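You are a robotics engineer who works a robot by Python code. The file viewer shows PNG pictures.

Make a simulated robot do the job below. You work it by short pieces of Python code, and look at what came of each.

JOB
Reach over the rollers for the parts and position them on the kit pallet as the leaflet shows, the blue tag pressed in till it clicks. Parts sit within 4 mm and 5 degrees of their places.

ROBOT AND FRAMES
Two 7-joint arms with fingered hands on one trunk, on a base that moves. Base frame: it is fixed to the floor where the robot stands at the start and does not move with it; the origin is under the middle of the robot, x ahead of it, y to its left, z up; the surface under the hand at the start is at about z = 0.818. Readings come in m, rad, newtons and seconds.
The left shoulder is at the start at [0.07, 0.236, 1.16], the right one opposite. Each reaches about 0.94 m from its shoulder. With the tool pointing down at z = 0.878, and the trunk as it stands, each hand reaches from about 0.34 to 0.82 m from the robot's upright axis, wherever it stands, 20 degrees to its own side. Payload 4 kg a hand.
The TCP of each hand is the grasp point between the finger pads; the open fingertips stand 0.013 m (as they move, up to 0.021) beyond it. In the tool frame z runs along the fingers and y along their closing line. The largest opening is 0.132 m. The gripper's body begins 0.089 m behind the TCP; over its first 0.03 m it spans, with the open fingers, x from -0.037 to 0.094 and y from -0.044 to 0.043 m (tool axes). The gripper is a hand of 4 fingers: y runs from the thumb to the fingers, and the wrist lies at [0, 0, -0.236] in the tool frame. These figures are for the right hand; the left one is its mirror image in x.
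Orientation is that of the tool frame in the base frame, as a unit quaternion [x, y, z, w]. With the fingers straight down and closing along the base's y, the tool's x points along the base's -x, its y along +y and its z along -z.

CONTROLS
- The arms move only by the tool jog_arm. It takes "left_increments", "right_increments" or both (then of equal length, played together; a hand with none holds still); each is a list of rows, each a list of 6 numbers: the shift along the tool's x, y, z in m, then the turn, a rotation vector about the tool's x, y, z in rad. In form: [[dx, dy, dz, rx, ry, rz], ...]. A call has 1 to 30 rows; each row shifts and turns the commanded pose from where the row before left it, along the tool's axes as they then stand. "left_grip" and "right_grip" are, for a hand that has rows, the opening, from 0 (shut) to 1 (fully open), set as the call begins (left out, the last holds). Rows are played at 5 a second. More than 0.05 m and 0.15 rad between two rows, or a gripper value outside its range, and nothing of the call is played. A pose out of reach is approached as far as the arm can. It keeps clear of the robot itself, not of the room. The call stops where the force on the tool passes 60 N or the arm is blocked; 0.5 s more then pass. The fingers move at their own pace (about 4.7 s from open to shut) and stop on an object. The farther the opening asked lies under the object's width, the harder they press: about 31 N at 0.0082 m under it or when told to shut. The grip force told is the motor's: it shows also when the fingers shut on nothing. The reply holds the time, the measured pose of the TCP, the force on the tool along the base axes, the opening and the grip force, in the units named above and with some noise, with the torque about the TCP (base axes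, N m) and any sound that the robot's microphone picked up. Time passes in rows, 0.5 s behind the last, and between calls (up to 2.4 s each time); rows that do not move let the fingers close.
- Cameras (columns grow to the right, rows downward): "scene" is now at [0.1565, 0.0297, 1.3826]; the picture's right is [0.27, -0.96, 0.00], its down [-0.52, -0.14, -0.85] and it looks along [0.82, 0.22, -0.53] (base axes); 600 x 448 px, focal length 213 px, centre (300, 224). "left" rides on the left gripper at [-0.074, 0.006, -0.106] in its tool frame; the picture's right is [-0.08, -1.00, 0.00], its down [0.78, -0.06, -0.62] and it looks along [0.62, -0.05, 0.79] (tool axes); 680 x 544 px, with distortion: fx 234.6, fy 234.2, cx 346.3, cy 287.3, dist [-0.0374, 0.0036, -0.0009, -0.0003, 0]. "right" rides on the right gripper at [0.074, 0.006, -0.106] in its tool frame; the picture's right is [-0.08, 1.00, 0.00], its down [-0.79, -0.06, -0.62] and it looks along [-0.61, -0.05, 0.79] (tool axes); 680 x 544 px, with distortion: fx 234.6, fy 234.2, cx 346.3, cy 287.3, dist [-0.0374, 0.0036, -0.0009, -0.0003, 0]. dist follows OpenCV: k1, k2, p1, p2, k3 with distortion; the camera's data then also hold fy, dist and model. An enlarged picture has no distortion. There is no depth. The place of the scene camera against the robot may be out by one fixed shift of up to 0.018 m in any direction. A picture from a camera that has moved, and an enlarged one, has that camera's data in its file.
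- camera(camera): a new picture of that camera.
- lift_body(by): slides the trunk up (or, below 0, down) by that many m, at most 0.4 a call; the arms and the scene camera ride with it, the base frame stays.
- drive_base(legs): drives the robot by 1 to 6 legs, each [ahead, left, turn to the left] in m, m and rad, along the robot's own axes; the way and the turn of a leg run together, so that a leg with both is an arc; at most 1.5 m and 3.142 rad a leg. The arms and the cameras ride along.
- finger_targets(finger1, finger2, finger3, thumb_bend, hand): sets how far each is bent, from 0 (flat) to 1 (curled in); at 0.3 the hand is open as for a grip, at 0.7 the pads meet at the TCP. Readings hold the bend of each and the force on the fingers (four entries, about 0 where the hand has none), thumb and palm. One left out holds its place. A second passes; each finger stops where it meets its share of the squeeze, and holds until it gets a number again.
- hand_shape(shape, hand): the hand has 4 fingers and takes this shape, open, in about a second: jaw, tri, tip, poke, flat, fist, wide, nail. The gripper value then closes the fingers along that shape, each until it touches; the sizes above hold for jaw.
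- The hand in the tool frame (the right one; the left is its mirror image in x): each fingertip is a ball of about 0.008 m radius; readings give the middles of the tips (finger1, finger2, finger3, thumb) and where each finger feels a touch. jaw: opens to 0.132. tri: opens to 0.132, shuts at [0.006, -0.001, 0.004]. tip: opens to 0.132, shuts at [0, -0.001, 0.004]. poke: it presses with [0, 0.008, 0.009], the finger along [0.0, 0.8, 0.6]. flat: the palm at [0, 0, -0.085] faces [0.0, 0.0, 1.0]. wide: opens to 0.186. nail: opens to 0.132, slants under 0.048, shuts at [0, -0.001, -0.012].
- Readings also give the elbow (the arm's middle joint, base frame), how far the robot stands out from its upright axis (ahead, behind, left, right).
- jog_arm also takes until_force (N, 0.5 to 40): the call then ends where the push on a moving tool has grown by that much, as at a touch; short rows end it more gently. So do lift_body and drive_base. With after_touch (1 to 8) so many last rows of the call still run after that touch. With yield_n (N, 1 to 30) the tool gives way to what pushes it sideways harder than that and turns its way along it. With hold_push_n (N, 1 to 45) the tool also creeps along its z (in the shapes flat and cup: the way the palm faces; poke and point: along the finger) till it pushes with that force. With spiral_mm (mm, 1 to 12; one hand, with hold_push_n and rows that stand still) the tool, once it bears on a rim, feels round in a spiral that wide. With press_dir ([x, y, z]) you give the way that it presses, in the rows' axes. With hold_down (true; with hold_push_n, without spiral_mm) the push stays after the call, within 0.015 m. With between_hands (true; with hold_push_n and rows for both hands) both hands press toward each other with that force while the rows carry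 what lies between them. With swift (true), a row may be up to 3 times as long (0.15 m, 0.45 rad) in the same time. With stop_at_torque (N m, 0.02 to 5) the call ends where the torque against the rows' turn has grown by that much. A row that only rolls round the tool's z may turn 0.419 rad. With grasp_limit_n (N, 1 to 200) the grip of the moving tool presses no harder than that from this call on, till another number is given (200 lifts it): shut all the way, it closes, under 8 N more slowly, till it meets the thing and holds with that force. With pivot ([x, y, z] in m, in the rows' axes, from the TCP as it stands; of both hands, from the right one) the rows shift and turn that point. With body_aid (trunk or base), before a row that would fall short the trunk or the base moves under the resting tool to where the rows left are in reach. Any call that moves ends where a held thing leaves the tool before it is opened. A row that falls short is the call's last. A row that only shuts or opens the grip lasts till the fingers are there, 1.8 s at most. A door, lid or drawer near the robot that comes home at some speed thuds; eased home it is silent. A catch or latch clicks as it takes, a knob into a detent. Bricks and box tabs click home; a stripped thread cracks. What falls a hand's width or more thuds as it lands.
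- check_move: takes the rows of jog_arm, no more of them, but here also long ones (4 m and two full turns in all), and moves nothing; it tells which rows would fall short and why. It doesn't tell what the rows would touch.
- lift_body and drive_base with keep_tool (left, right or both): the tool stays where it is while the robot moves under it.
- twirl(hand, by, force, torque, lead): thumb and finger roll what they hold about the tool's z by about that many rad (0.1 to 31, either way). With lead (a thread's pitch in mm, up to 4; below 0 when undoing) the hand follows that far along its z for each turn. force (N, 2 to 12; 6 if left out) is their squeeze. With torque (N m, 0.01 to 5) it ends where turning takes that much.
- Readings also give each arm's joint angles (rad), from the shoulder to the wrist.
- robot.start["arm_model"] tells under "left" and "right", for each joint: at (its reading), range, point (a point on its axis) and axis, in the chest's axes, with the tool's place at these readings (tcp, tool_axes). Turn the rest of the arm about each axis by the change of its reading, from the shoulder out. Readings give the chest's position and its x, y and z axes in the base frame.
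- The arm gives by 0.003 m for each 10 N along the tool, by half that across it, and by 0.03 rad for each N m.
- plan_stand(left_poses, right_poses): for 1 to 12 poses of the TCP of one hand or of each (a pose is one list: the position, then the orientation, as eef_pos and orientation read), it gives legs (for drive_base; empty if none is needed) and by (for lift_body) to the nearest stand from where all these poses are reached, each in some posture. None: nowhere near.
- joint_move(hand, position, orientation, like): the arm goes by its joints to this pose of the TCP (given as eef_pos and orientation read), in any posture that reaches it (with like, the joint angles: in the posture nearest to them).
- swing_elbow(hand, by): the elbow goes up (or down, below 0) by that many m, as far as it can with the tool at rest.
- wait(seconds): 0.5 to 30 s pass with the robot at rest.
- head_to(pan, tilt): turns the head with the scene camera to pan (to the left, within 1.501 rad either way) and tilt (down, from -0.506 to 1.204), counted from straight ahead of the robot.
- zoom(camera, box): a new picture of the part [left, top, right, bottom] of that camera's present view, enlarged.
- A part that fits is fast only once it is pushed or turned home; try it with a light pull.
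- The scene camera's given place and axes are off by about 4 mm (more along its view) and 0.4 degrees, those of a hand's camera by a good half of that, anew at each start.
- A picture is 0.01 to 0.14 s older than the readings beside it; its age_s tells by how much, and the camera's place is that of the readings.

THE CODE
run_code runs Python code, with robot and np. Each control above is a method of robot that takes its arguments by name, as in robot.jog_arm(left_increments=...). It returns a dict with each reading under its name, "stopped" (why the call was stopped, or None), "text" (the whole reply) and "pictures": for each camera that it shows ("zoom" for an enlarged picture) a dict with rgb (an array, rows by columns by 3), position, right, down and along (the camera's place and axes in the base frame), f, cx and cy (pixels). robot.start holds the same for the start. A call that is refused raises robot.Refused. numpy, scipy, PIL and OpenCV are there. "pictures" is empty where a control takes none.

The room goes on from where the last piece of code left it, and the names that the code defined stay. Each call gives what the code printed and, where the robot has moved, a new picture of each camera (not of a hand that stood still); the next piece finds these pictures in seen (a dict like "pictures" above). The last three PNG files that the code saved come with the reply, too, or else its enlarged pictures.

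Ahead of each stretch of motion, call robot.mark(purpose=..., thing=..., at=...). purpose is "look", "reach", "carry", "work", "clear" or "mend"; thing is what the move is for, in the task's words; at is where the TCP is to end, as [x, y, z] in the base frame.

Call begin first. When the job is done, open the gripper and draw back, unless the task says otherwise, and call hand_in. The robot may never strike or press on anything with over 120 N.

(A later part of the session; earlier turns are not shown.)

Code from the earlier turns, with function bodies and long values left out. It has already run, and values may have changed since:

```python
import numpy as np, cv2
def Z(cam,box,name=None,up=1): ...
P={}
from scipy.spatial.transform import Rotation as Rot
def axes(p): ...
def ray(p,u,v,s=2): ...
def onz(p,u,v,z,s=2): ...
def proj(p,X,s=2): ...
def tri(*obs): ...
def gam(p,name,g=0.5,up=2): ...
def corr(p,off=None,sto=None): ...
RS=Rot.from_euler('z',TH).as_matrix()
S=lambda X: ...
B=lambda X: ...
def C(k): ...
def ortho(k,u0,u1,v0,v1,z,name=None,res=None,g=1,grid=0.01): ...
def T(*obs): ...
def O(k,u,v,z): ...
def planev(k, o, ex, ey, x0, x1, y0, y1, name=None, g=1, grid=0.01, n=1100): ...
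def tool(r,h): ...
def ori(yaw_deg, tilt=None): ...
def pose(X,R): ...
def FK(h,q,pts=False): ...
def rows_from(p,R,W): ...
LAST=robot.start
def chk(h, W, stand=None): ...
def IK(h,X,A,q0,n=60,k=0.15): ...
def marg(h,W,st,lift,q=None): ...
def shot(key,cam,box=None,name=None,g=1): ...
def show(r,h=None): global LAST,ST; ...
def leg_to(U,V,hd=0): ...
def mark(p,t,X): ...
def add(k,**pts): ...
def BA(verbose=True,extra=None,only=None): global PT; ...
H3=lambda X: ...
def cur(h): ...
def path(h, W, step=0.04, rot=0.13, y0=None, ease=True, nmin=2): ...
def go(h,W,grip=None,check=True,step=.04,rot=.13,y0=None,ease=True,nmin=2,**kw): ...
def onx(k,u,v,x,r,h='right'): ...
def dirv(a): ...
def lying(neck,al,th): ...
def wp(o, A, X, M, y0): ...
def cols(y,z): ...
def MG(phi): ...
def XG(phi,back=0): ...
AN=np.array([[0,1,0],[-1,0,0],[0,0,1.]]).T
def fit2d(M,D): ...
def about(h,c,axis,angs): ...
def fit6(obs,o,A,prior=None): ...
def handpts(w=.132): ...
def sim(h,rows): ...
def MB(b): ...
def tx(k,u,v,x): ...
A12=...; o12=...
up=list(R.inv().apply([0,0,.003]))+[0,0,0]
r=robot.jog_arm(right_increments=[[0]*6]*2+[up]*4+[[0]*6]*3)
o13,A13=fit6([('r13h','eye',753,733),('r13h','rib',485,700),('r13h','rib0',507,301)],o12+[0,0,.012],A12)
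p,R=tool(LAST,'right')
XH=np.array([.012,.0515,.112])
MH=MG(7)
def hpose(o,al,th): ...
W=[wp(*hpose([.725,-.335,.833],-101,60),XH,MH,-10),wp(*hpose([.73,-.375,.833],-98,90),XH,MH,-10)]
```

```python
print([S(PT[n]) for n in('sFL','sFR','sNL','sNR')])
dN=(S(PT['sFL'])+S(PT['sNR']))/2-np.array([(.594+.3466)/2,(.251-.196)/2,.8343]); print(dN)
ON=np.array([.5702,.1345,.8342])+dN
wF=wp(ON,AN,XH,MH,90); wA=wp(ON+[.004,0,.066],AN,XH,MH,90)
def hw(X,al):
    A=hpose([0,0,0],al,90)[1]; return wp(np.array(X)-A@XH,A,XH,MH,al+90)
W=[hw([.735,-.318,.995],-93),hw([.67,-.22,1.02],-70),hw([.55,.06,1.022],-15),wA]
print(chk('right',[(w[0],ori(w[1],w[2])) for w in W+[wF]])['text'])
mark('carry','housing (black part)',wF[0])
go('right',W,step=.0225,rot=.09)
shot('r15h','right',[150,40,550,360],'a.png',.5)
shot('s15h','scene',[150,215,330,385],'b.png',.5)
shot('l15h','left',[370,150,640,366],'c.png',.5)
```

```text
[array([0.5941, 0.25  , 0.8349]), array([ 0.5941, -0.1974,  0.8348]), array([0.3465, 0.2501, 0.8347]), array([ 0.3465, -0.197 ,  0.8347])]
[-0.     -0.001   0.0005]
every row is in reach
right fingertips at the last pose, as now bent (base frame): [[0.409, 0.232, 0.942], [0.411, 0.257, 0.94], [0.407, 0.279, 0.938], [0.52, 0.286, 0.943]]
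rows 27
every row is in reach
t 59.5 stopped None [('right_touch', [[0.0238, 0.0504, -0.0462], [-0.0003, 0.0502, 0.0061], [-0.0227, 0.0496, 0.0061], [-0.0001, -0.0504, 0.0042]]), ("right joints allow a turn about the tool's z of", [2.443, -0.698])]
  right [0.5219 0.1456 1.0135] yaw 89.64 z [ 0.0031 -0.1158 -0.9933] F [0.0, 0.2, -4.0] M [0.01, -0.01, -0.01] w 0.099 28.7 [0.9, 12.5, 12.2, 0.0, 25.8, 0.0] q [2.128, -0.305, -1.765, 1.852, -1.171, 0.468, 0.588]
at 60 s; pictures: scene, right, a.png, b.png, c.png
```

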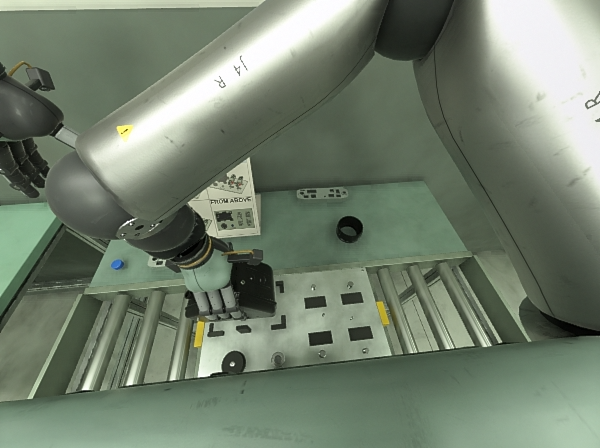

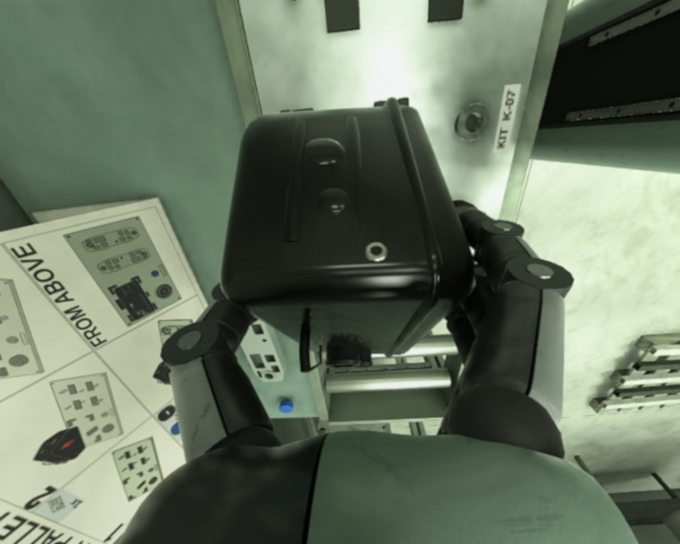

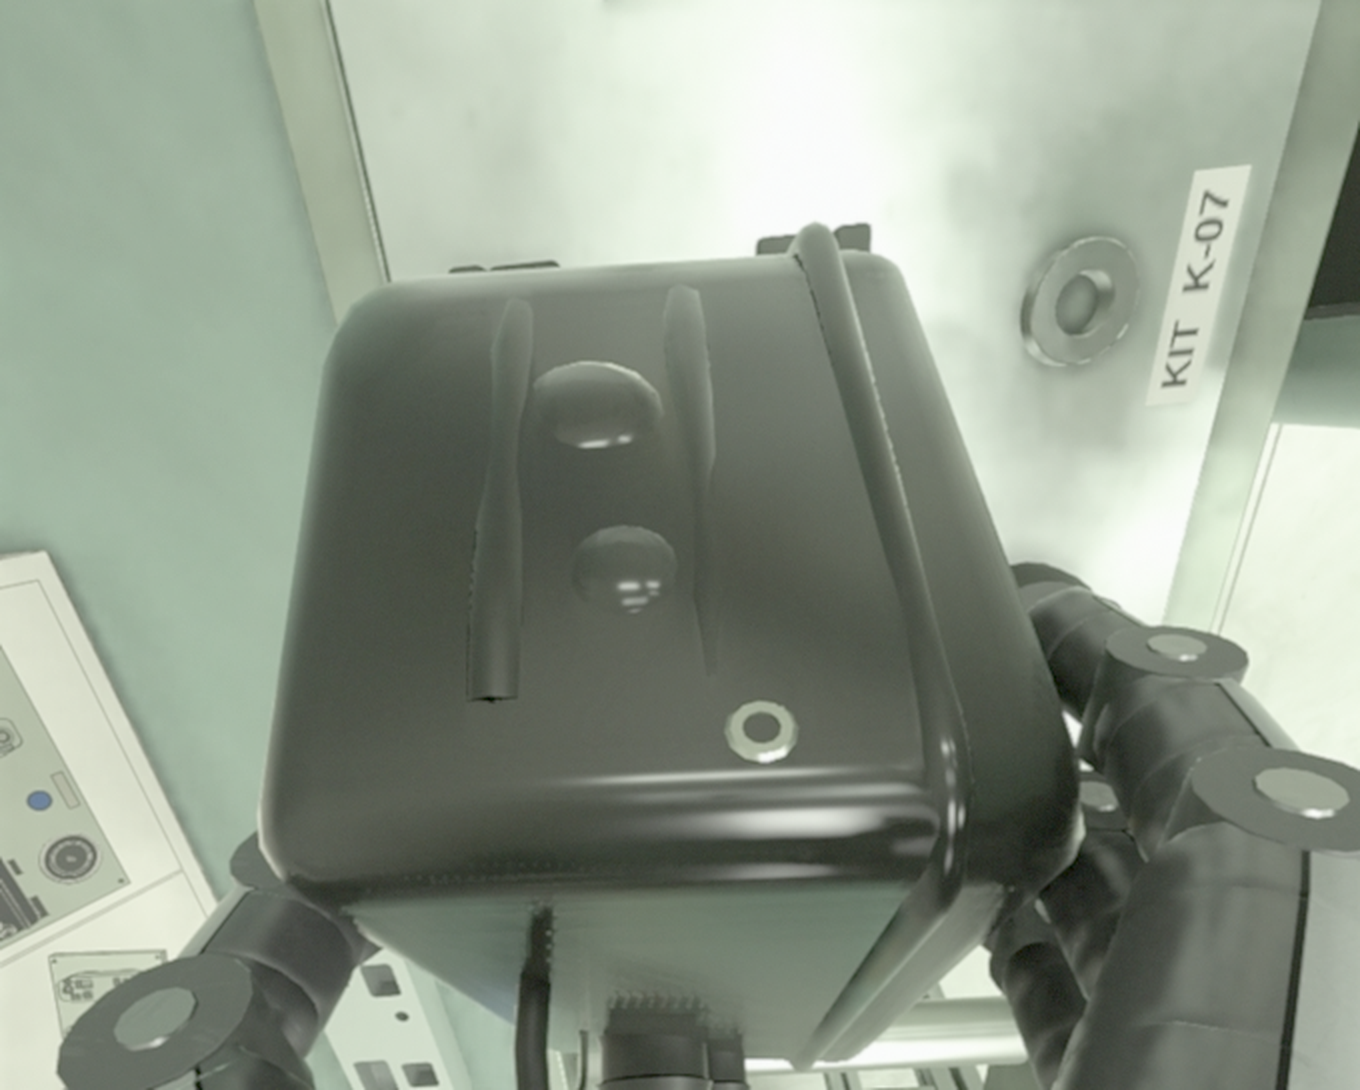

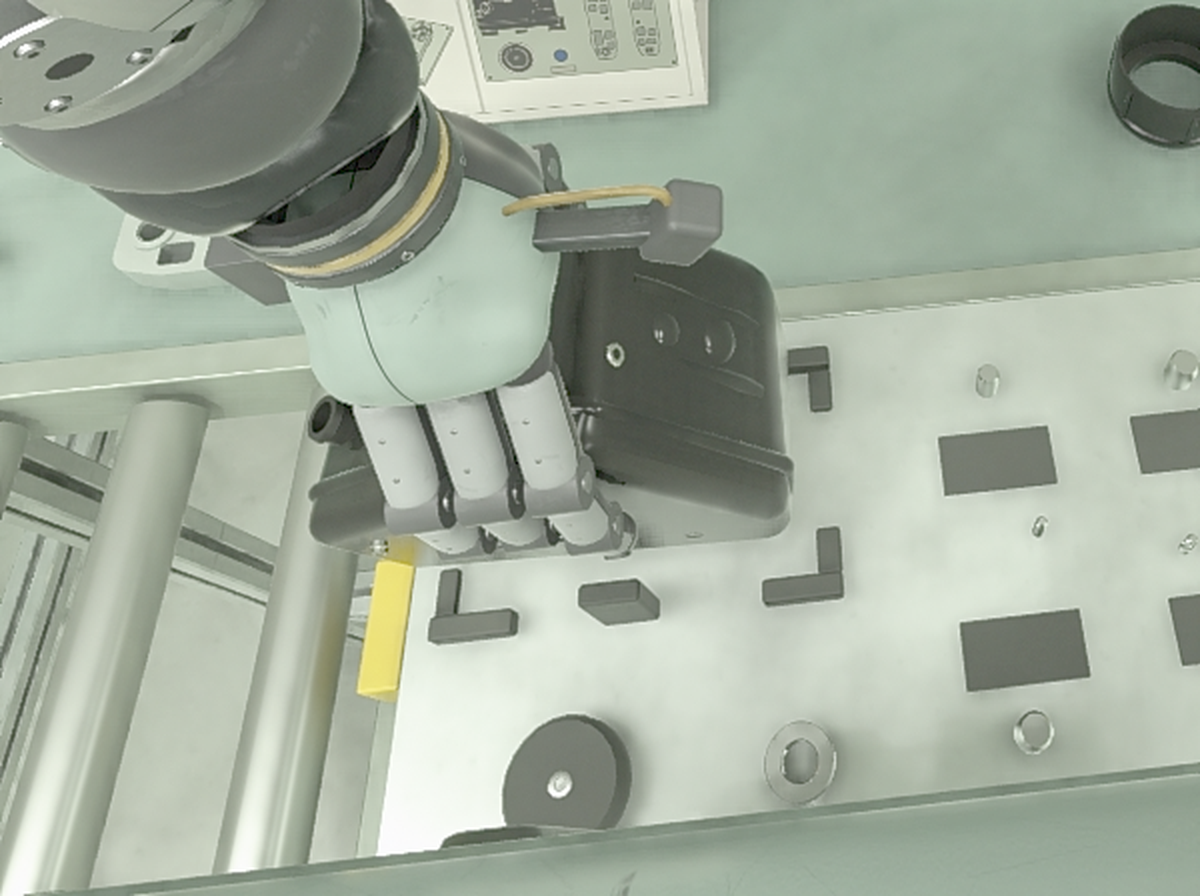

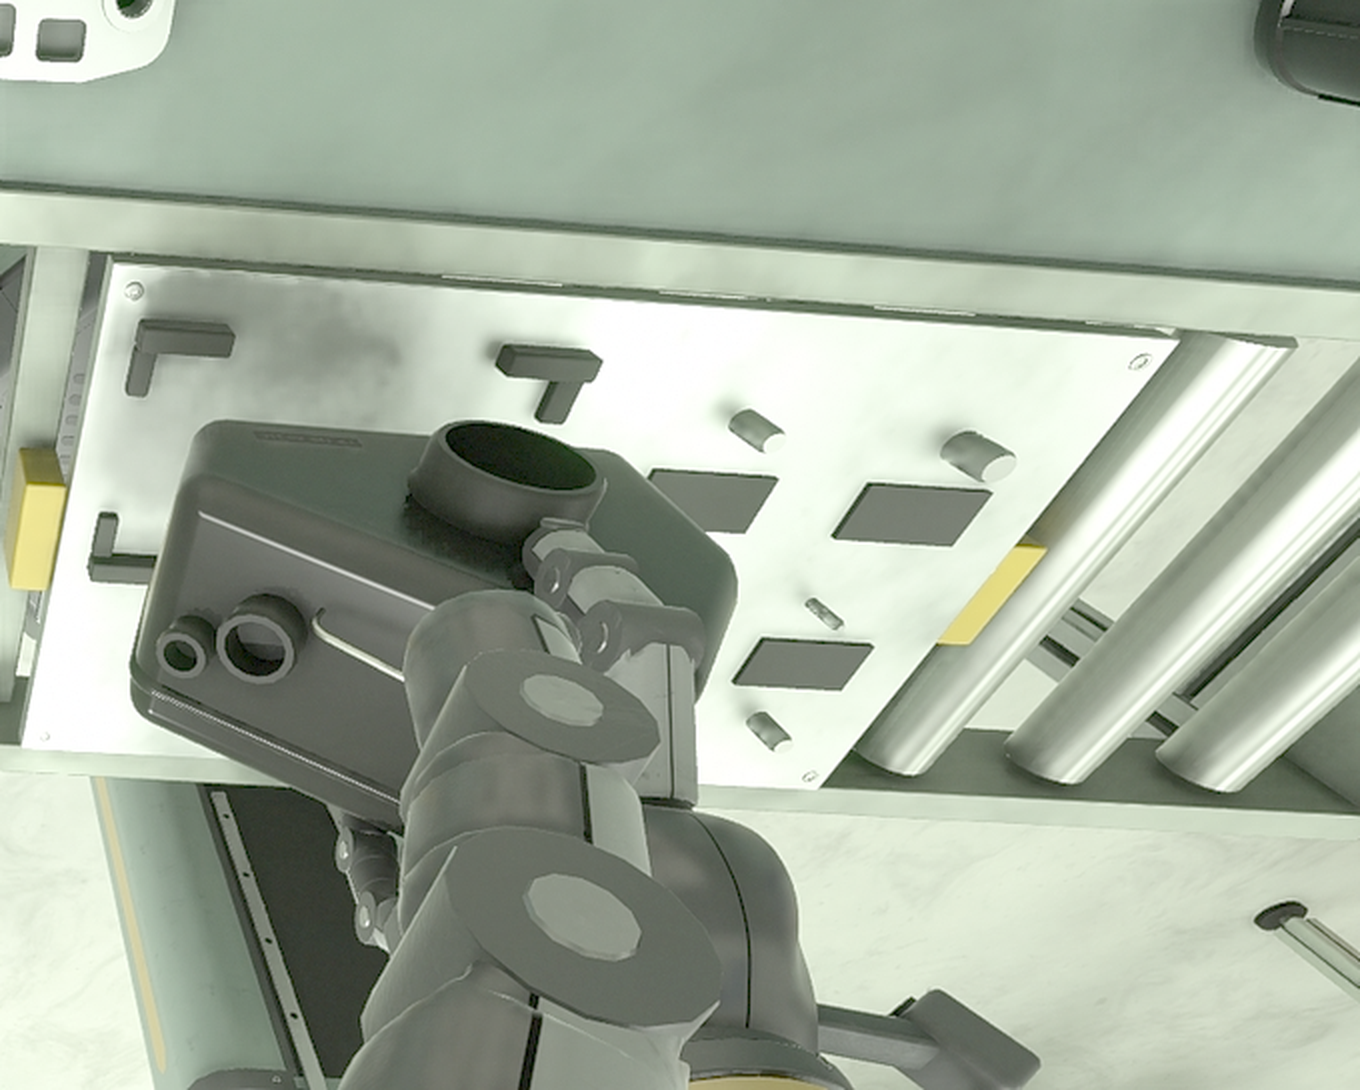

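```python
add('s15h',Afar=(988,372),Bfar=(1184,361),Amid=(1041,521),Anear=(1035,728),boss=(560,784),sock=(800,761),p2=(1047,426),p5=(938,437),p4=(1078,609))
add('l15h',sFL=(134,290),sFR=(1140,362),sNR=(810,776),sNL=(45,736),Afar=(774,442),Bfar=(1000,469),Bnear=(785,746),p1=(991,490),p3=(841,690),p2=(777,478))
add('r15h',lab1=(1195,171),lab2=(1193,403),sock=(1085,301))
BA(only=['sFL','sNR','Afar','Bfar','boss','sock'])
o15,A15=fit6([('r15h','eye',761,731),('r15h','rib',492,698),('r15h','rib0',517,299),('s15h','eye',615,354),('s15h','rib',634,278),('s15h','rib0',759,319),('l15h','noz',255,649)],ON+[.004,0,.066],AN)
print(o15-ON,np.degrees(Rot.from_matrix(A15@AN.T).as_rotvec()))
p,R=tool(LAST,'right'); print(A15.T@(S(p)-o15))
for z in(.906,.91):
    print('front',[O('l15h',u,v,z) for u,v in[(222,420),(420,434),(605,450)]])
    print('back',[O('s15h',u,v,z) for u,v in[(400,565),(520,557),(660,546),(760,538)]])
shot('s15z','scene',[178,265,298,355],'a.png',.5)
ortho('s15z',.44,.6,.03,.27,.908,'b.png',g=.5); ortho('l15h',.44,.6,.03,.27,.908,'c.png',g=.5);
```

```text
cost 54.93850180183351 n 229
scene [-12.222    7.0245   0.9771  -1.7599  -0.0155  -5.0751]
left [ 0.9118 -0.0822 -1.465   1.7163 -0.4322 -1.1099]
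right [-2.6009 -1.4929 -1.3061  0.0677 -0.0749  4.1054]
('left', 0) [ 0.2   0.07  0.17 -0.38  1.09 -1.04]
('left', 3) [ 0.17 -0.32 -0.21  2.05  0.22  0.61]
('left', 22) [-0.35  0.24  0.01 -1.15 -1.46  0.27]
('right', 0) [ 0.06  0.25 -0.35 -0.77  1.1   0.14]
('right', 3) [ 0.13 -0.28  0.11  1.63 -0.4   0.54]
('right', 4) [-0.19 -0.26 -0.07  0.36 -0.24 -0.1 ]
('right', 7) [ 0.05  0.39  0.25 -1.41 -0.28  0.38]
('right', 22) [-0.13 -0.13  0.02  0.25 -0.09 -0.64]
('scene', 0) [-0.35  0.02 -1.01  0.   -0.28 -0.29]
('scene', 3) [-0.34  0.23  0.29 -0.06  0.16 -0.35]
('scene', 7) [-0.06  0.24  1.37  0.06 -0.03  0.18]
('scene', 22) [-0.05  0.01 -0.57 -0.06  0.15  0.32]
sFL [0.5938 0.25   0.8348]
sNR [ 0.3462 -0.1969  0.8347]
Afar [ 0.5549 -0.0384  0.8568]
Bfar [ 0.5499 -0.1452  0.8569]
boss [0.3921 0.1763 0.8543]
sock [0.3901 0.0712 0.8435]
res [ 0.1 -1.1 -0.4  2.1 -1.2 -0.1  0.9 -0.5 -0.2  1.1 -0.3  5.1  1.7 -0.3]
[0.0045 0.0019 0.0683] [ 0.7279 -1.5632 -0.9335]
[0.0108 0.05   0.1117]
front [array([0.5696, 0.2231, 0.906 ]), array([0.5691, 0.1449, 0.906 ]), array([0.5675, 0.07  , 0.906 ])]
back [array([0.4791, 0.2403, 0.906 ]), array([0.4769, 0.1874, 0.906 ]), array([0.475 , 0.1252, 0.906 ]), array([0.4736, 0.0803, 0.906 ])]
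front [array([0.5713, 0.2245, 0.91  ]), array([0.5709, 0.1471, 0.91  ]), array([0.5692, 0.0729, 0.91  ])]
back [array([0.4782, 0.2387, 0.91  ]), array([0.476 , 0.1862, 0.91  ]), array([0.4741, 0.1245, 0.91  ]), array([0.4727, 0.0799, 0.91  ])]
at 60 s; pictures: a.png, b.png, c.png
```

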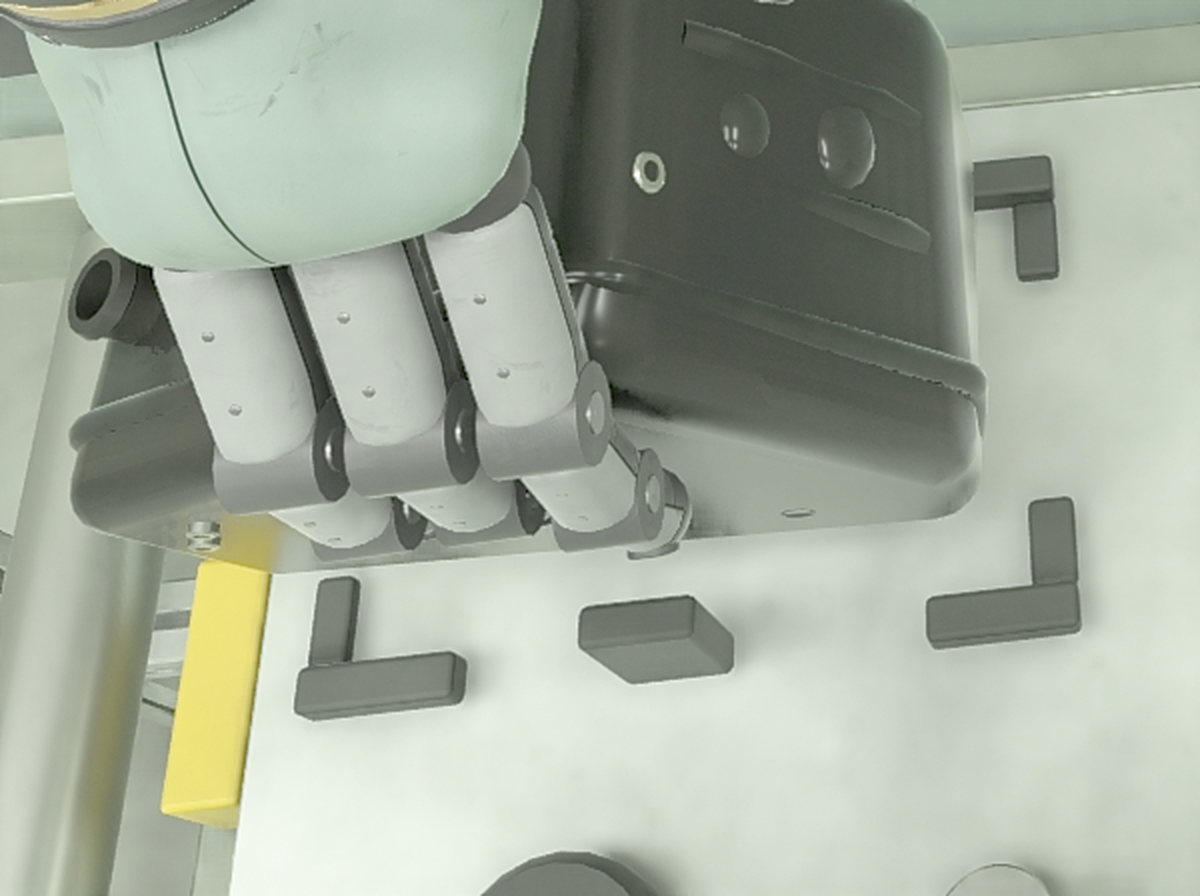

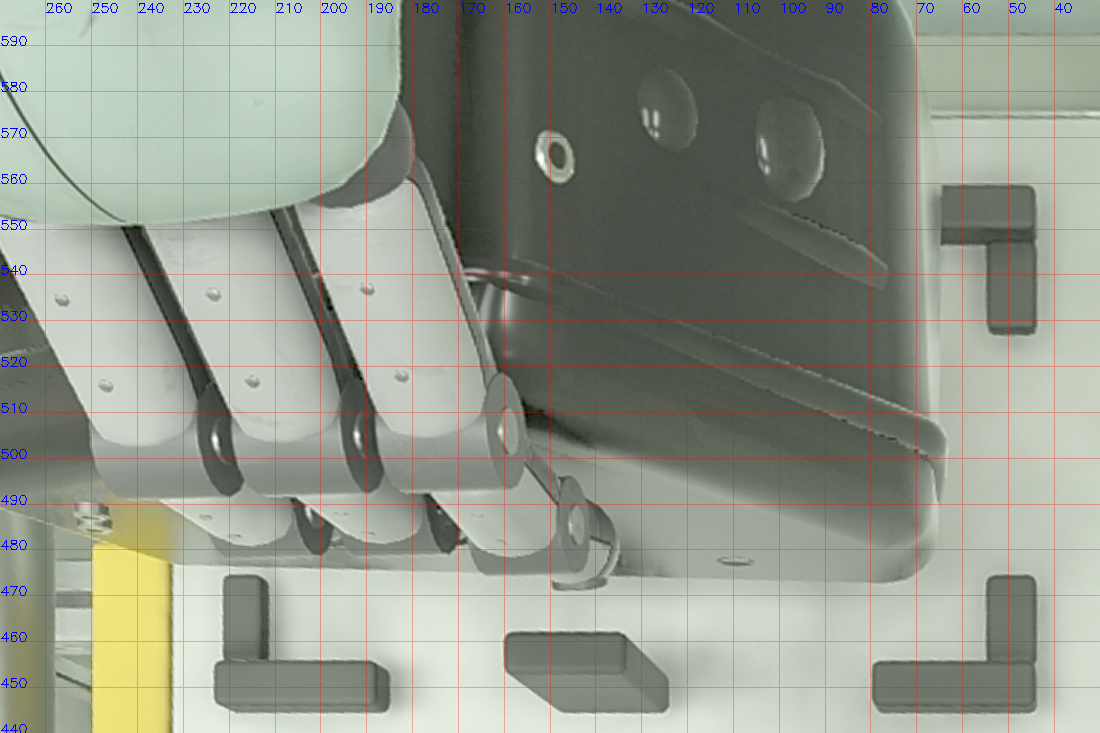

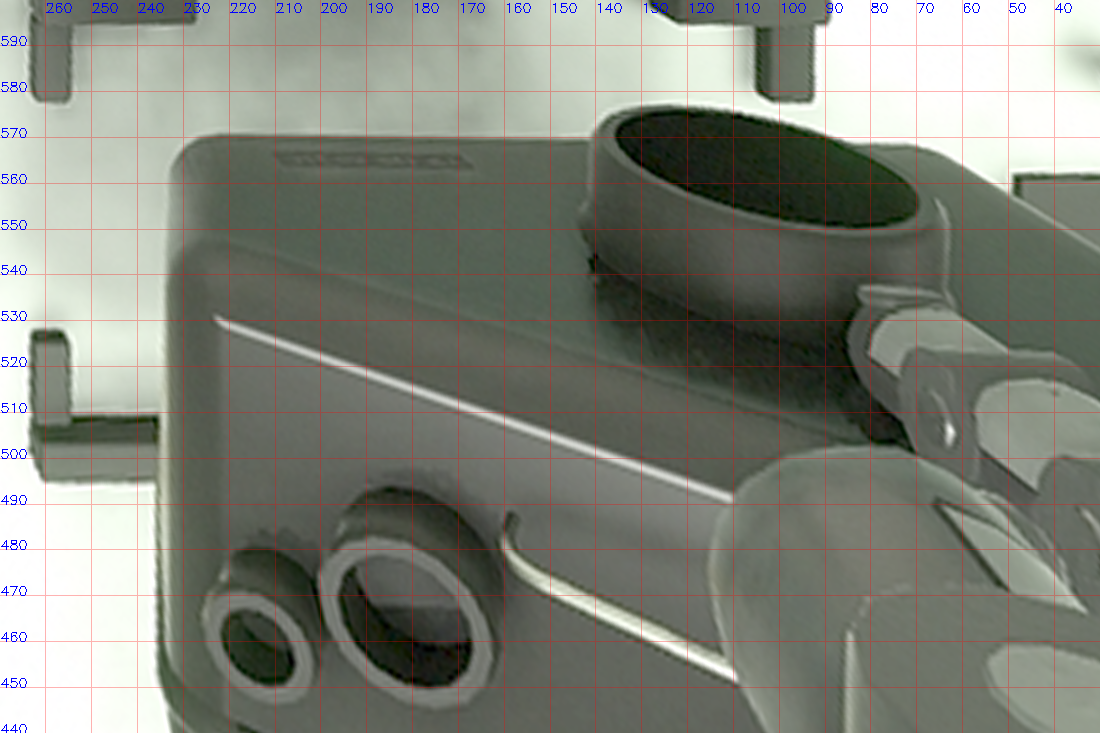

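```python
def rel(h,c,steps,nper=None,step=.012,**kw):
    # steps: list of (shift of point c [station], rotvec deg [station]) cumulative from now
    p,R=tool(LAST,h); c=B(c); W=[]; last=np.zeros(6)
    for i,(d,rv) in enumerate(steps):
        t=np.r_[d,rv]; n=nper[i] if nper else max(1,int(np.ceil(np.linalg.norm(t[:3]-last[:3])/step)))
        for k in range(1,n+1):
            x=last+(t-last)*k/n; D=Rot.from_rotvec(B(np.radians(x[3:]))); W.append((c+B(x[:3])+D.apply(p-c),D*R))
        last=t
    r=robot.jog_arm(**{h+'_increments':rows_from(p,R,W)},**kw); show(r,h); return r
rel('right',[.523,.15,.903],[([-.0015,-.003,-.01],[-.6,.9,1.3]),([-.003,-.0032,-.05],[-.6,.9,1.3])],nper=[2,4])
shot('s16z','scene',[178,265,298,355],'a.png',.5)
shot('l16h','left',[380,190,520,302],'b.png',.5)
shot('r16h','right',[150,40,550,360],'c.png',.5)
```

```text
t 61.8 stopped None [('right_touch', [[0.0237, 0.0505, -0.0461], [-0.0004, 0.0506, 0.0067], [-0.0231, 0.0494, 0.0062], [0.0005, -0.0507, 0.0044]]), ("right joints allow a turn about the tool's z of", [2.443, -0.349])]
  right [0.5202 0.143  0.9629] yaw 91.23 z [-0.0112 -0.1309 -0.9913] F [-0.3, 0.1, -4.2] M [-0.04, 0.02, 0.03] w 0.099 29.2 [0.8, 12.5, 12.1, 0.0, 25.3, 0.0] q [2.037, -0.347, -1.859, 1.84, -1.129, 0.386, 0.569]
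at 62 s; pictures: scene, right, a.png, b.png, c.png
```

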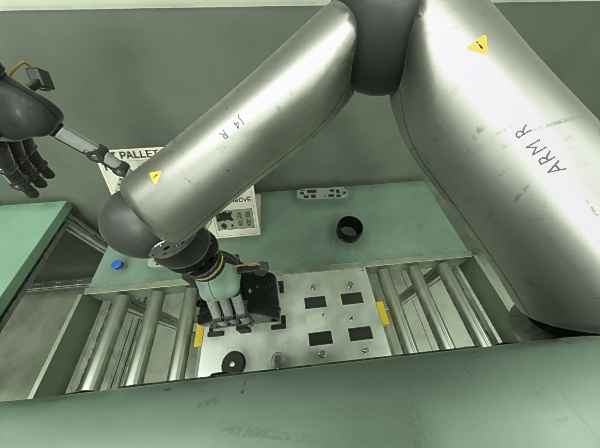

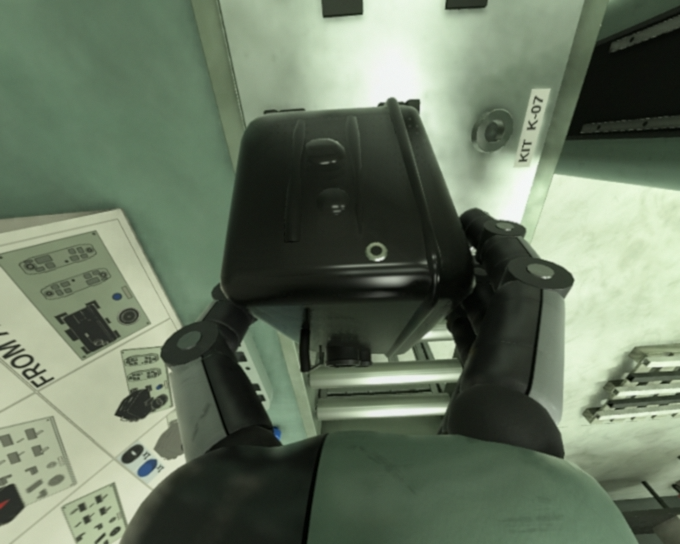

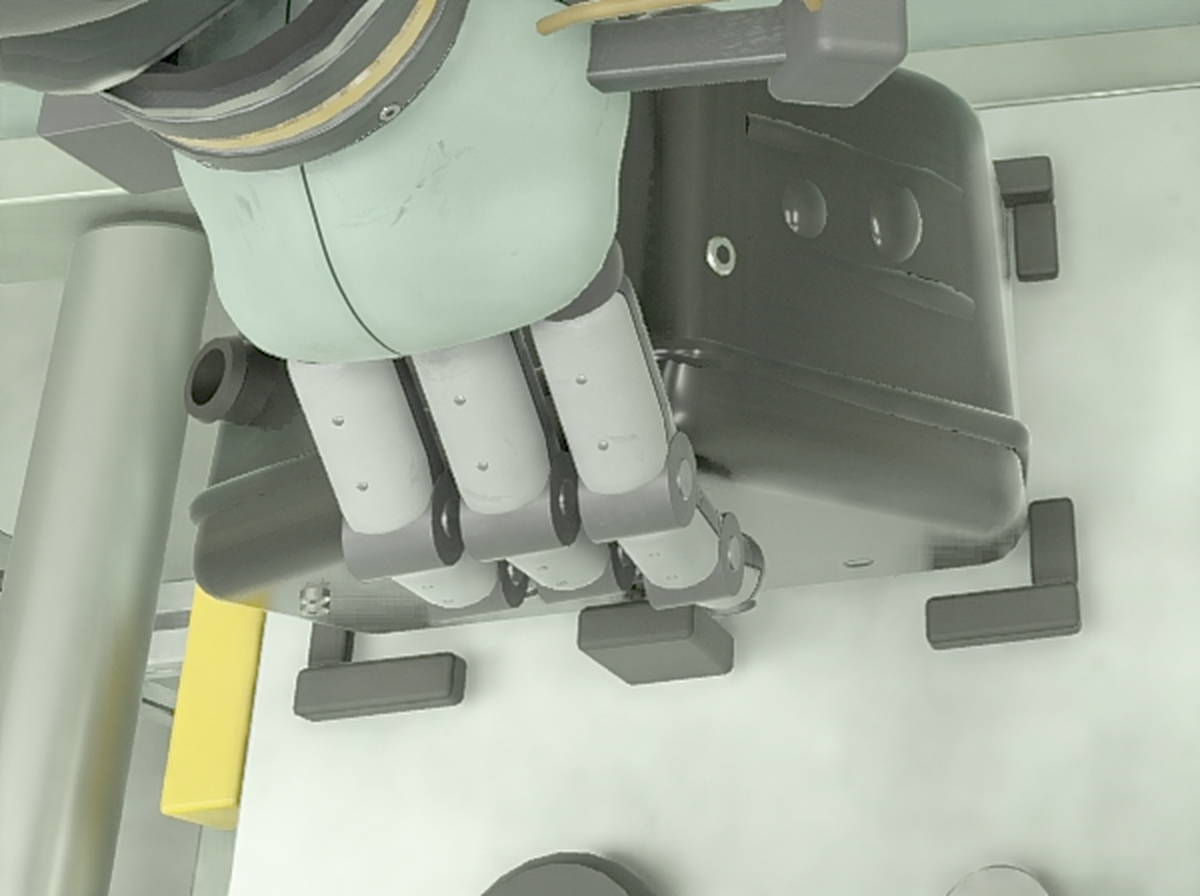

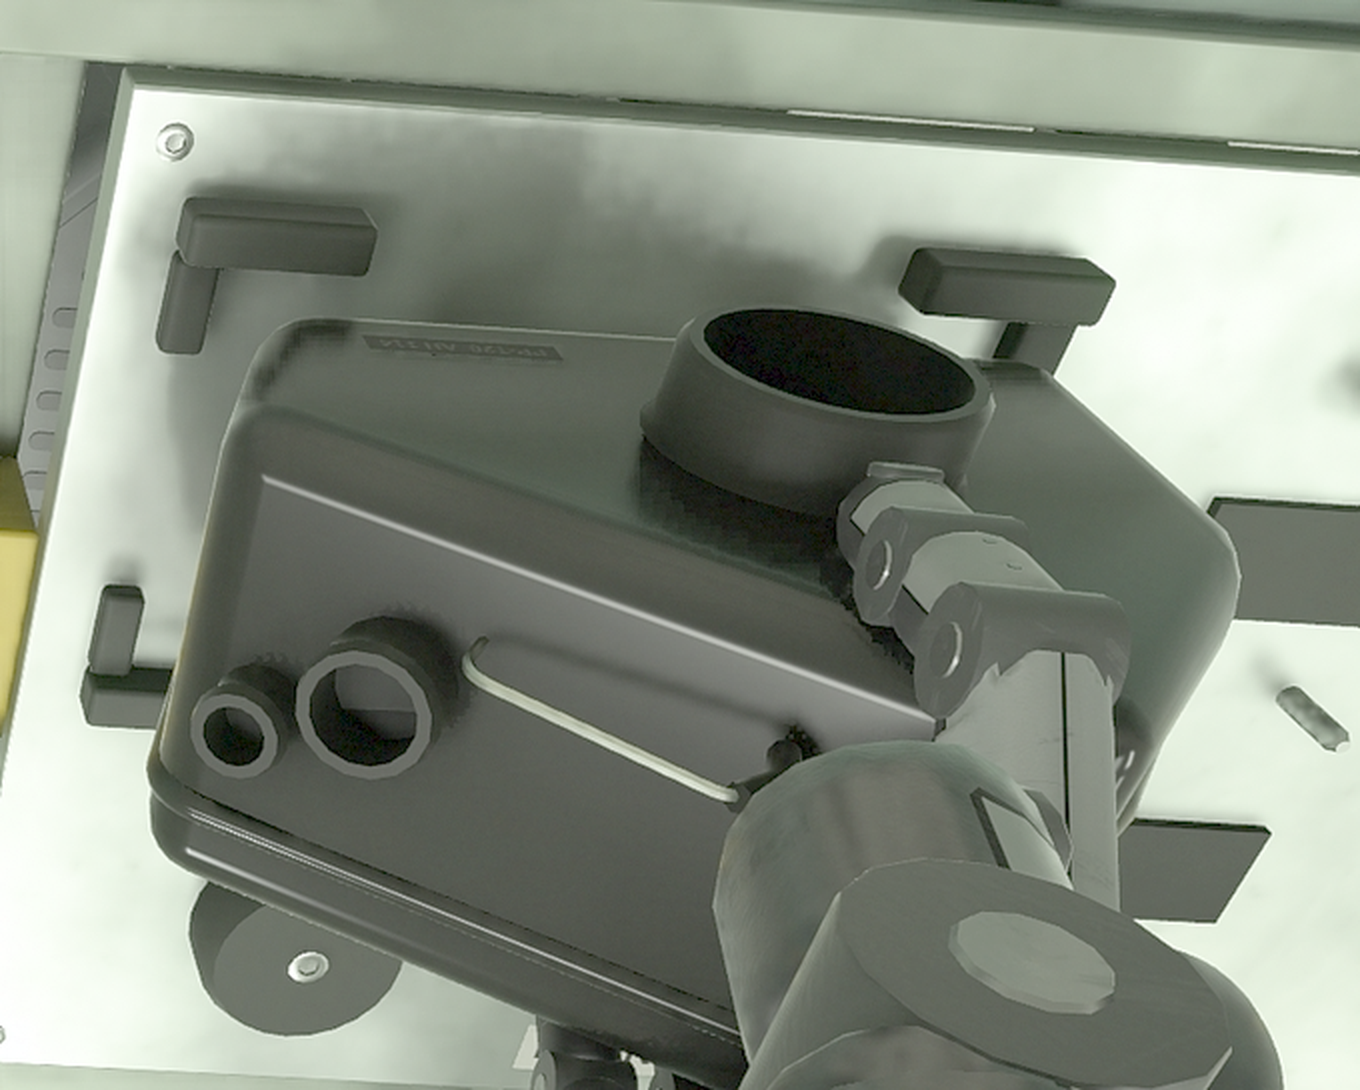

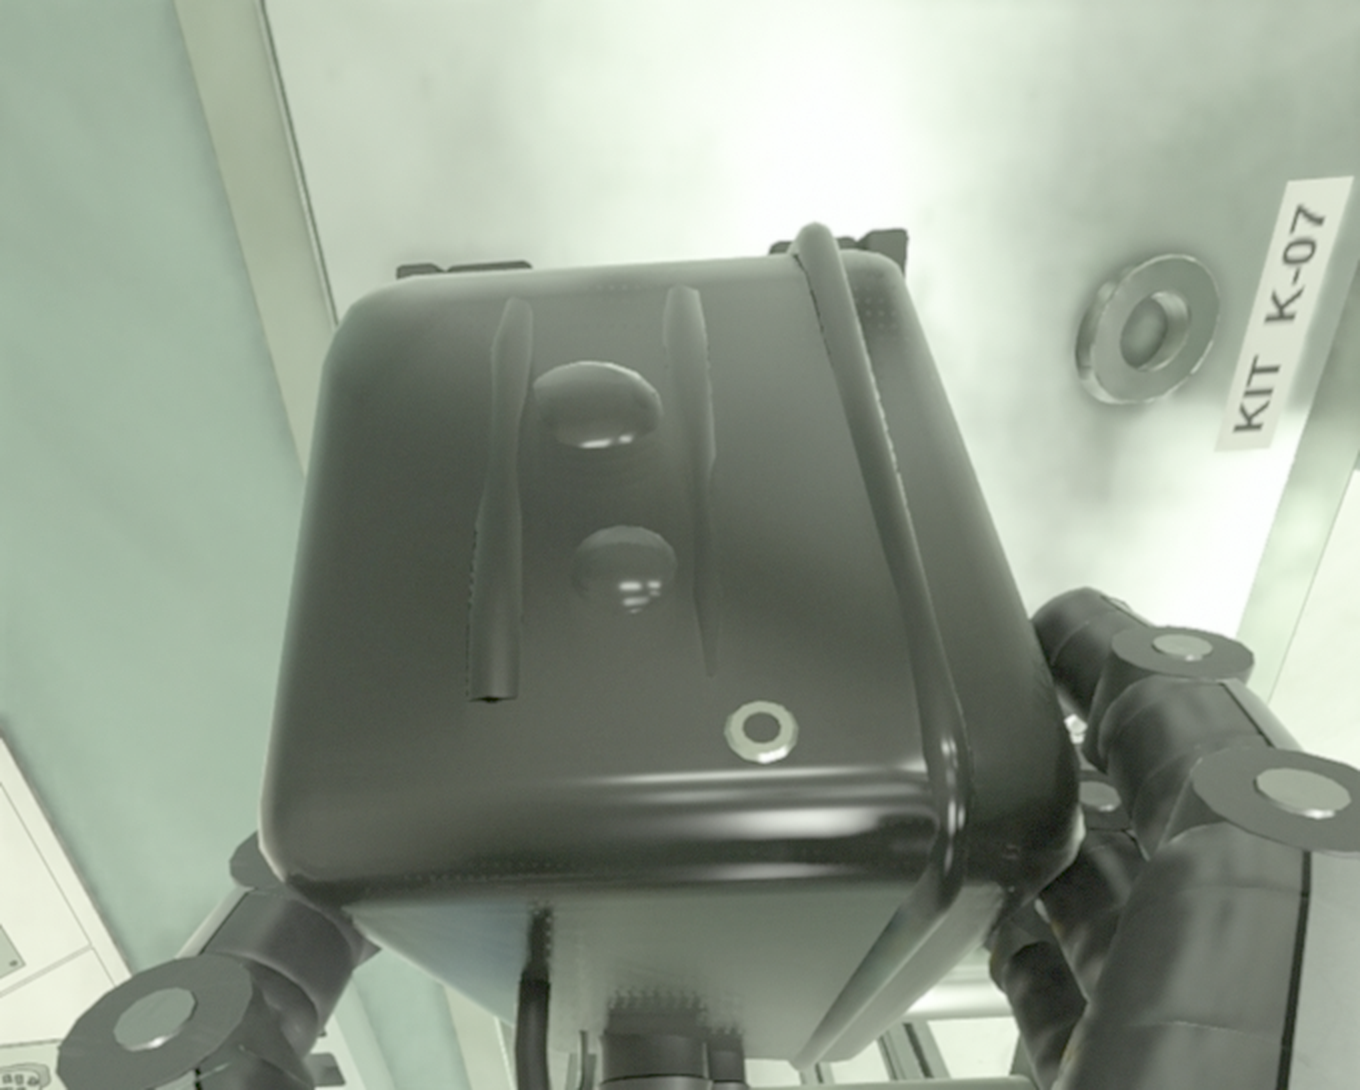

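```python
print('front',[O('l16h',u,v,.86) for u,v in[(320,318),(660,337),(1020,360)]])
print('far stops inner top edge',O('l16h',300,271,.848),O('l16h',1000,320,.848))
print('back',[O('s16z',u,v,.861) for u,v in[(400,631),(570,611),(780,588),(980,565)]])
print('near stops inner',O('s16z',400,656,.848),O('s16z',980,590,.848))
print('right',[O('s16z',u,v,.862) for u,v in[(1004,230),(1019,380),(1028,510)]],'stops',O('s16z',1015,240,.839),O('s16z',1031,545,.839))
print('left',O('l16h',262,343,.865),'stop',O('l16h',208,310,.836), 'label4',O('l16h',379,345,.876))
o16,A16=fit6([('r16h','eye',761,731),('r16h','rib',492,699),('r16h','rib0',517,299),('s16z','eye',721,256),('s16z','rib',748,123),('s16z','rib0',962,191),('l16h','noz',364,713)],ON+[0,0,.018],AN)
print(o16-ON,np.degrees(Rot.from_matrix(A16@AN.T).as_rotvec()))
```

```text
front [array([0.5686, 0.2173, 0.86  ]), array([0.5694, 0.1449, 0.86  ]), array([0.5697, 0.0672, 0.86  ])]
far stops inner top edge [0.5738 0.2201 0.848 ] [0.5735 0.0674 0.848 ]
back [array([0.471 , 0.2161, 0.861 ]), array([0.4712, 0.1739, 0.861 ]), array([0.4711, 0.1212, 0.861 ]), array([0.4712, 0.0703, 0.861 ])]
near stops inner [0.4677 0.2197 0.848 ] [0.4677 0.0715 0.848 ]
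right [array([0.557, 0.06 , 0.862]), array([0.5159, 0.0579, 0.862 ]), array([0.4829, 0.0573, 0.862 ])] stops [0.5617 0.0583 0.839 ] [0.4791 0.0582 0.839 ]
left [0.5644 0.2296 0.865 ] stop [0.5594 0.2344 0.836 ] label4 [0.57   0.2092 0.876 ]
res [ 2.3 -1.2 -1.  -0.9 -0.2 -1.1 -0.5 -2.3 -1.4 -0.6 -2.8  0.7 -1.7 -0.8]
[ 0.0026 -0.0023  0.0171] [ 0.4406 -0.8927 -0.0253]
at 62 s; pictures: none, as the robot has not moved
```

```python
rel('right',[.52,.147,.852],[([0,.0022,-.003],[-.3,0,0]),([0,.0022,-.021],[-.3,0,0])],nper=[2,7],until_force=6)
shot('s17z','scene',[178,265,298,355],'a.png',.5)
shot('l17h','left',[380,190,520,302],'b.png',.5)
```

```text
t 64.0 stopped None [('right_touch', [[0.0232, 0.0506, -0.0455], [-0.0005, 0.0504, 0.0055], [-0.0227, 0.0504, 0.0061], [0.0001, -0.0503, 0.0039]]), ("right joints allow a turn about the tool's z of", [2.443, -0.349])]
  right [0.5212 0.1432 0.9429] yaw 91.22 z [-0.0128 -0.1321 -0.9912] F [0.3, 0.6, -1.0] M [-0.02, 0.05, -0.05] w 0.099 28.7 [0.9, 12.6, 12.3, 0.1, 25.8, 0.0] q [1.958, -0.363, -1.873, 1.806, -1.169, 0.332, 0.545]
at 64 s; pictures: scene, right, a.png, b.png
```

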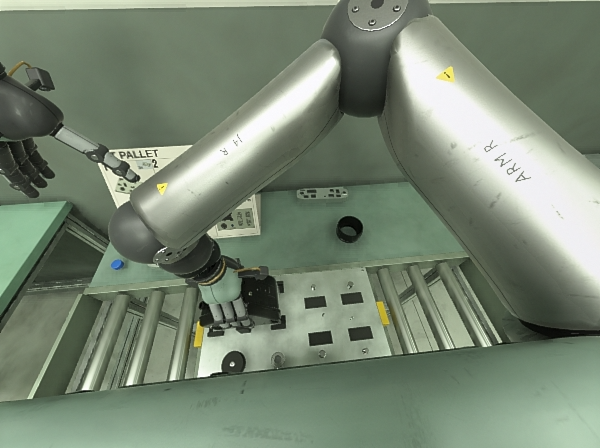

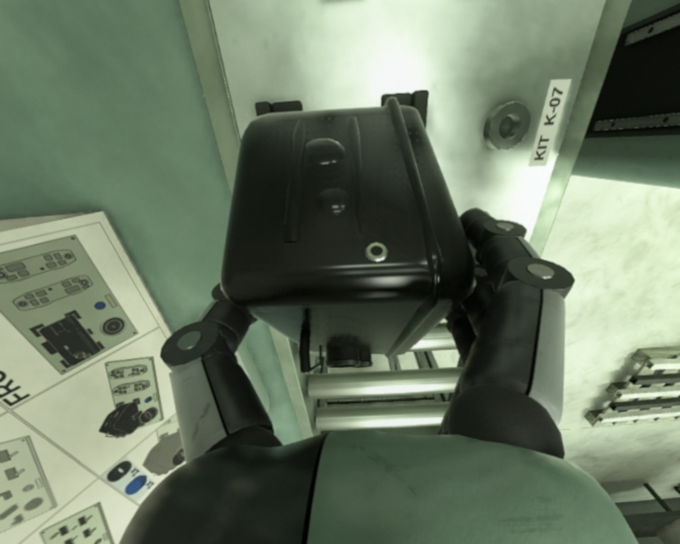

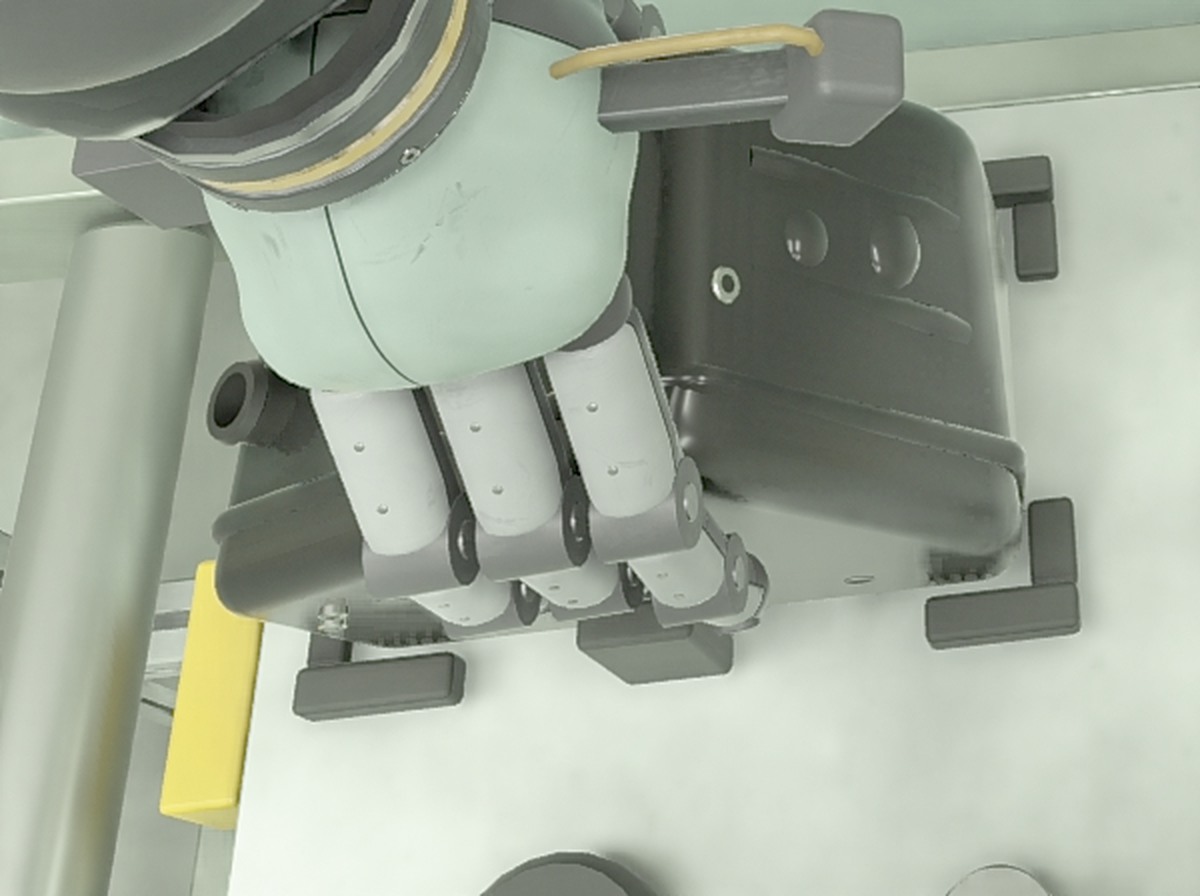

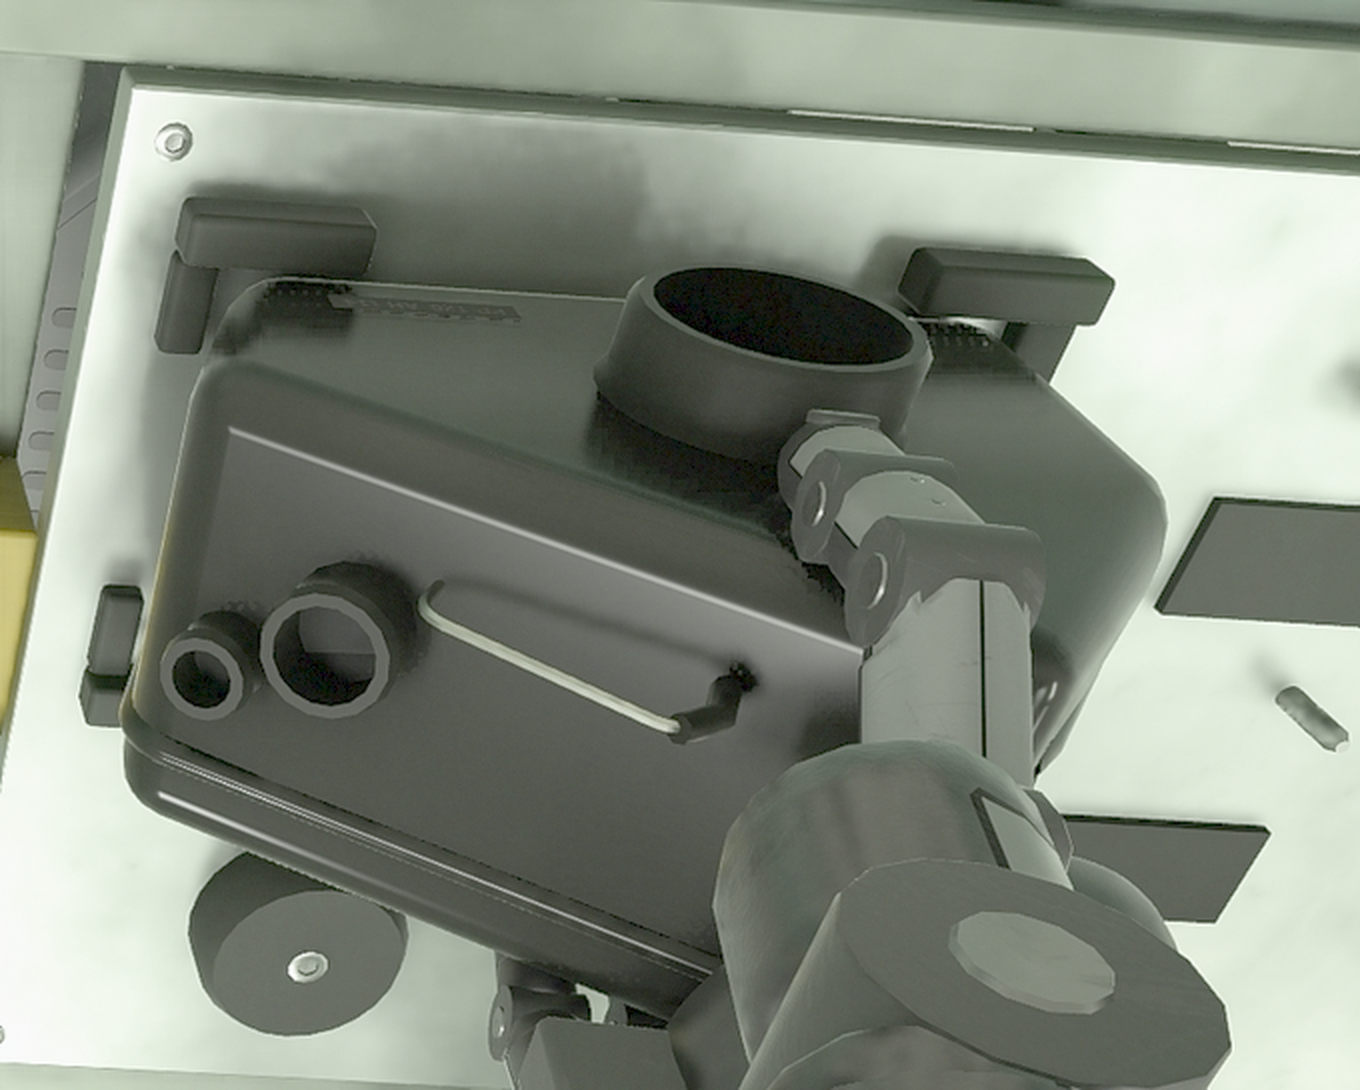

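```python
shot('s17','scene')
def edge_rows(k,cols,r0,r1):
    g=P[k]['rgb'].astype(float).mean(2); out=[]
    for c in cols:
        d=np.abs(np.diff(g[r0:r1,c-1:c+2].mean(1))); i=d.argmax(); w=d[max(i-1,0):i+2]; out.append((c+.5,r0+1+(w*np.arange(max(i-1,0),max(i-1,0)+len(w))).sum()/w.sum()))
    return out
E=[('s0',edge_rows('s0',[220,260,300,340],90,106)),('s17',edge_rows('s17',[60,120,200,280],0,16))]
A_=[];b_=[]
for k,pts in E:
    print(pts)
    for u,v in pts:
        o,d=ray(C(k),u,v,1); o=S(o); d=S(d); n=np.array([-d[2],d[0]]); n/=np.linalg.norm(n); A_.append(n); b_.append(n@o[[0,2]])
print('wall U,z',np.linalg.lstsq(np.array(A_),np.array(b_),rcond=None)[0])
print('table back edge',O('r1p2',100,795,.818),O('r1p2',1300,700,.818),O('s1p2',1000,92,.818))
ortho('r1p2',.86,.98,-.245,-.015,.8427,'a.png');
mark('clear','housing (black part)',[.523,.143,1.02])
r=robot.jog_arm(right_increments=[[0]*6]*3,right_grip=.108/.132); show(r,'right'); print(r['right_fingertips'])
```

```text
[(220.5, np.float64(97.94730813287515)), (260.5, np.float64(97.89468779123952)), (300.5, np.float64(98.17933130699087)), (340.5, np.float64(98.76923076923077))]
[(60.5, np.float64(9.790011350737798)), (120.5, np.float64(8.826403326403327)), (200.5, np.float64(7.186612576064909)), (280.5, np.float64(5.94742268041237))]
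wall U,z [0.9828 1.3496]
table back edge [ 0.9704 -0.2547  0.818 ] [ 0.9705 -0.0218  0.818 ] [ 0.9721 -0.302   0.818 ]
t 65.7 stopped None [('left_mean force', [0.13, -0.14, 0.17]), ('right_mean force', [-0.86, -0.27, 1.08]), ('right_touch', [[0.0243, 0.051, -0.0462], None, None, None]), ("right joints allow a turn about the tool's z of", [2.443, -0.349])]
  right [0.5207 0.1451 0.9417] yaw 91.13 z [-0.0129 -0.132  -0.9912] F [-2.1, -0.4, 1.2] M [-0.06, -0.03, -0.03] w 0.1105 0.1 [2.5, 0.0, 0.0, 0.1, 0.1, 0.0] q [1.957, -0.365, -1.873, 1.805, -1.169, 0.332, 0.545]
[[0.0237, 0.0702, 0.0057], [-0.0001, 0.0601, 0.0066], [-0.0231, 0.0591, 0.0065], [-0.0001, -0.061, 0.0039]]
at 66 s; pictures: scene, right, a.png
```

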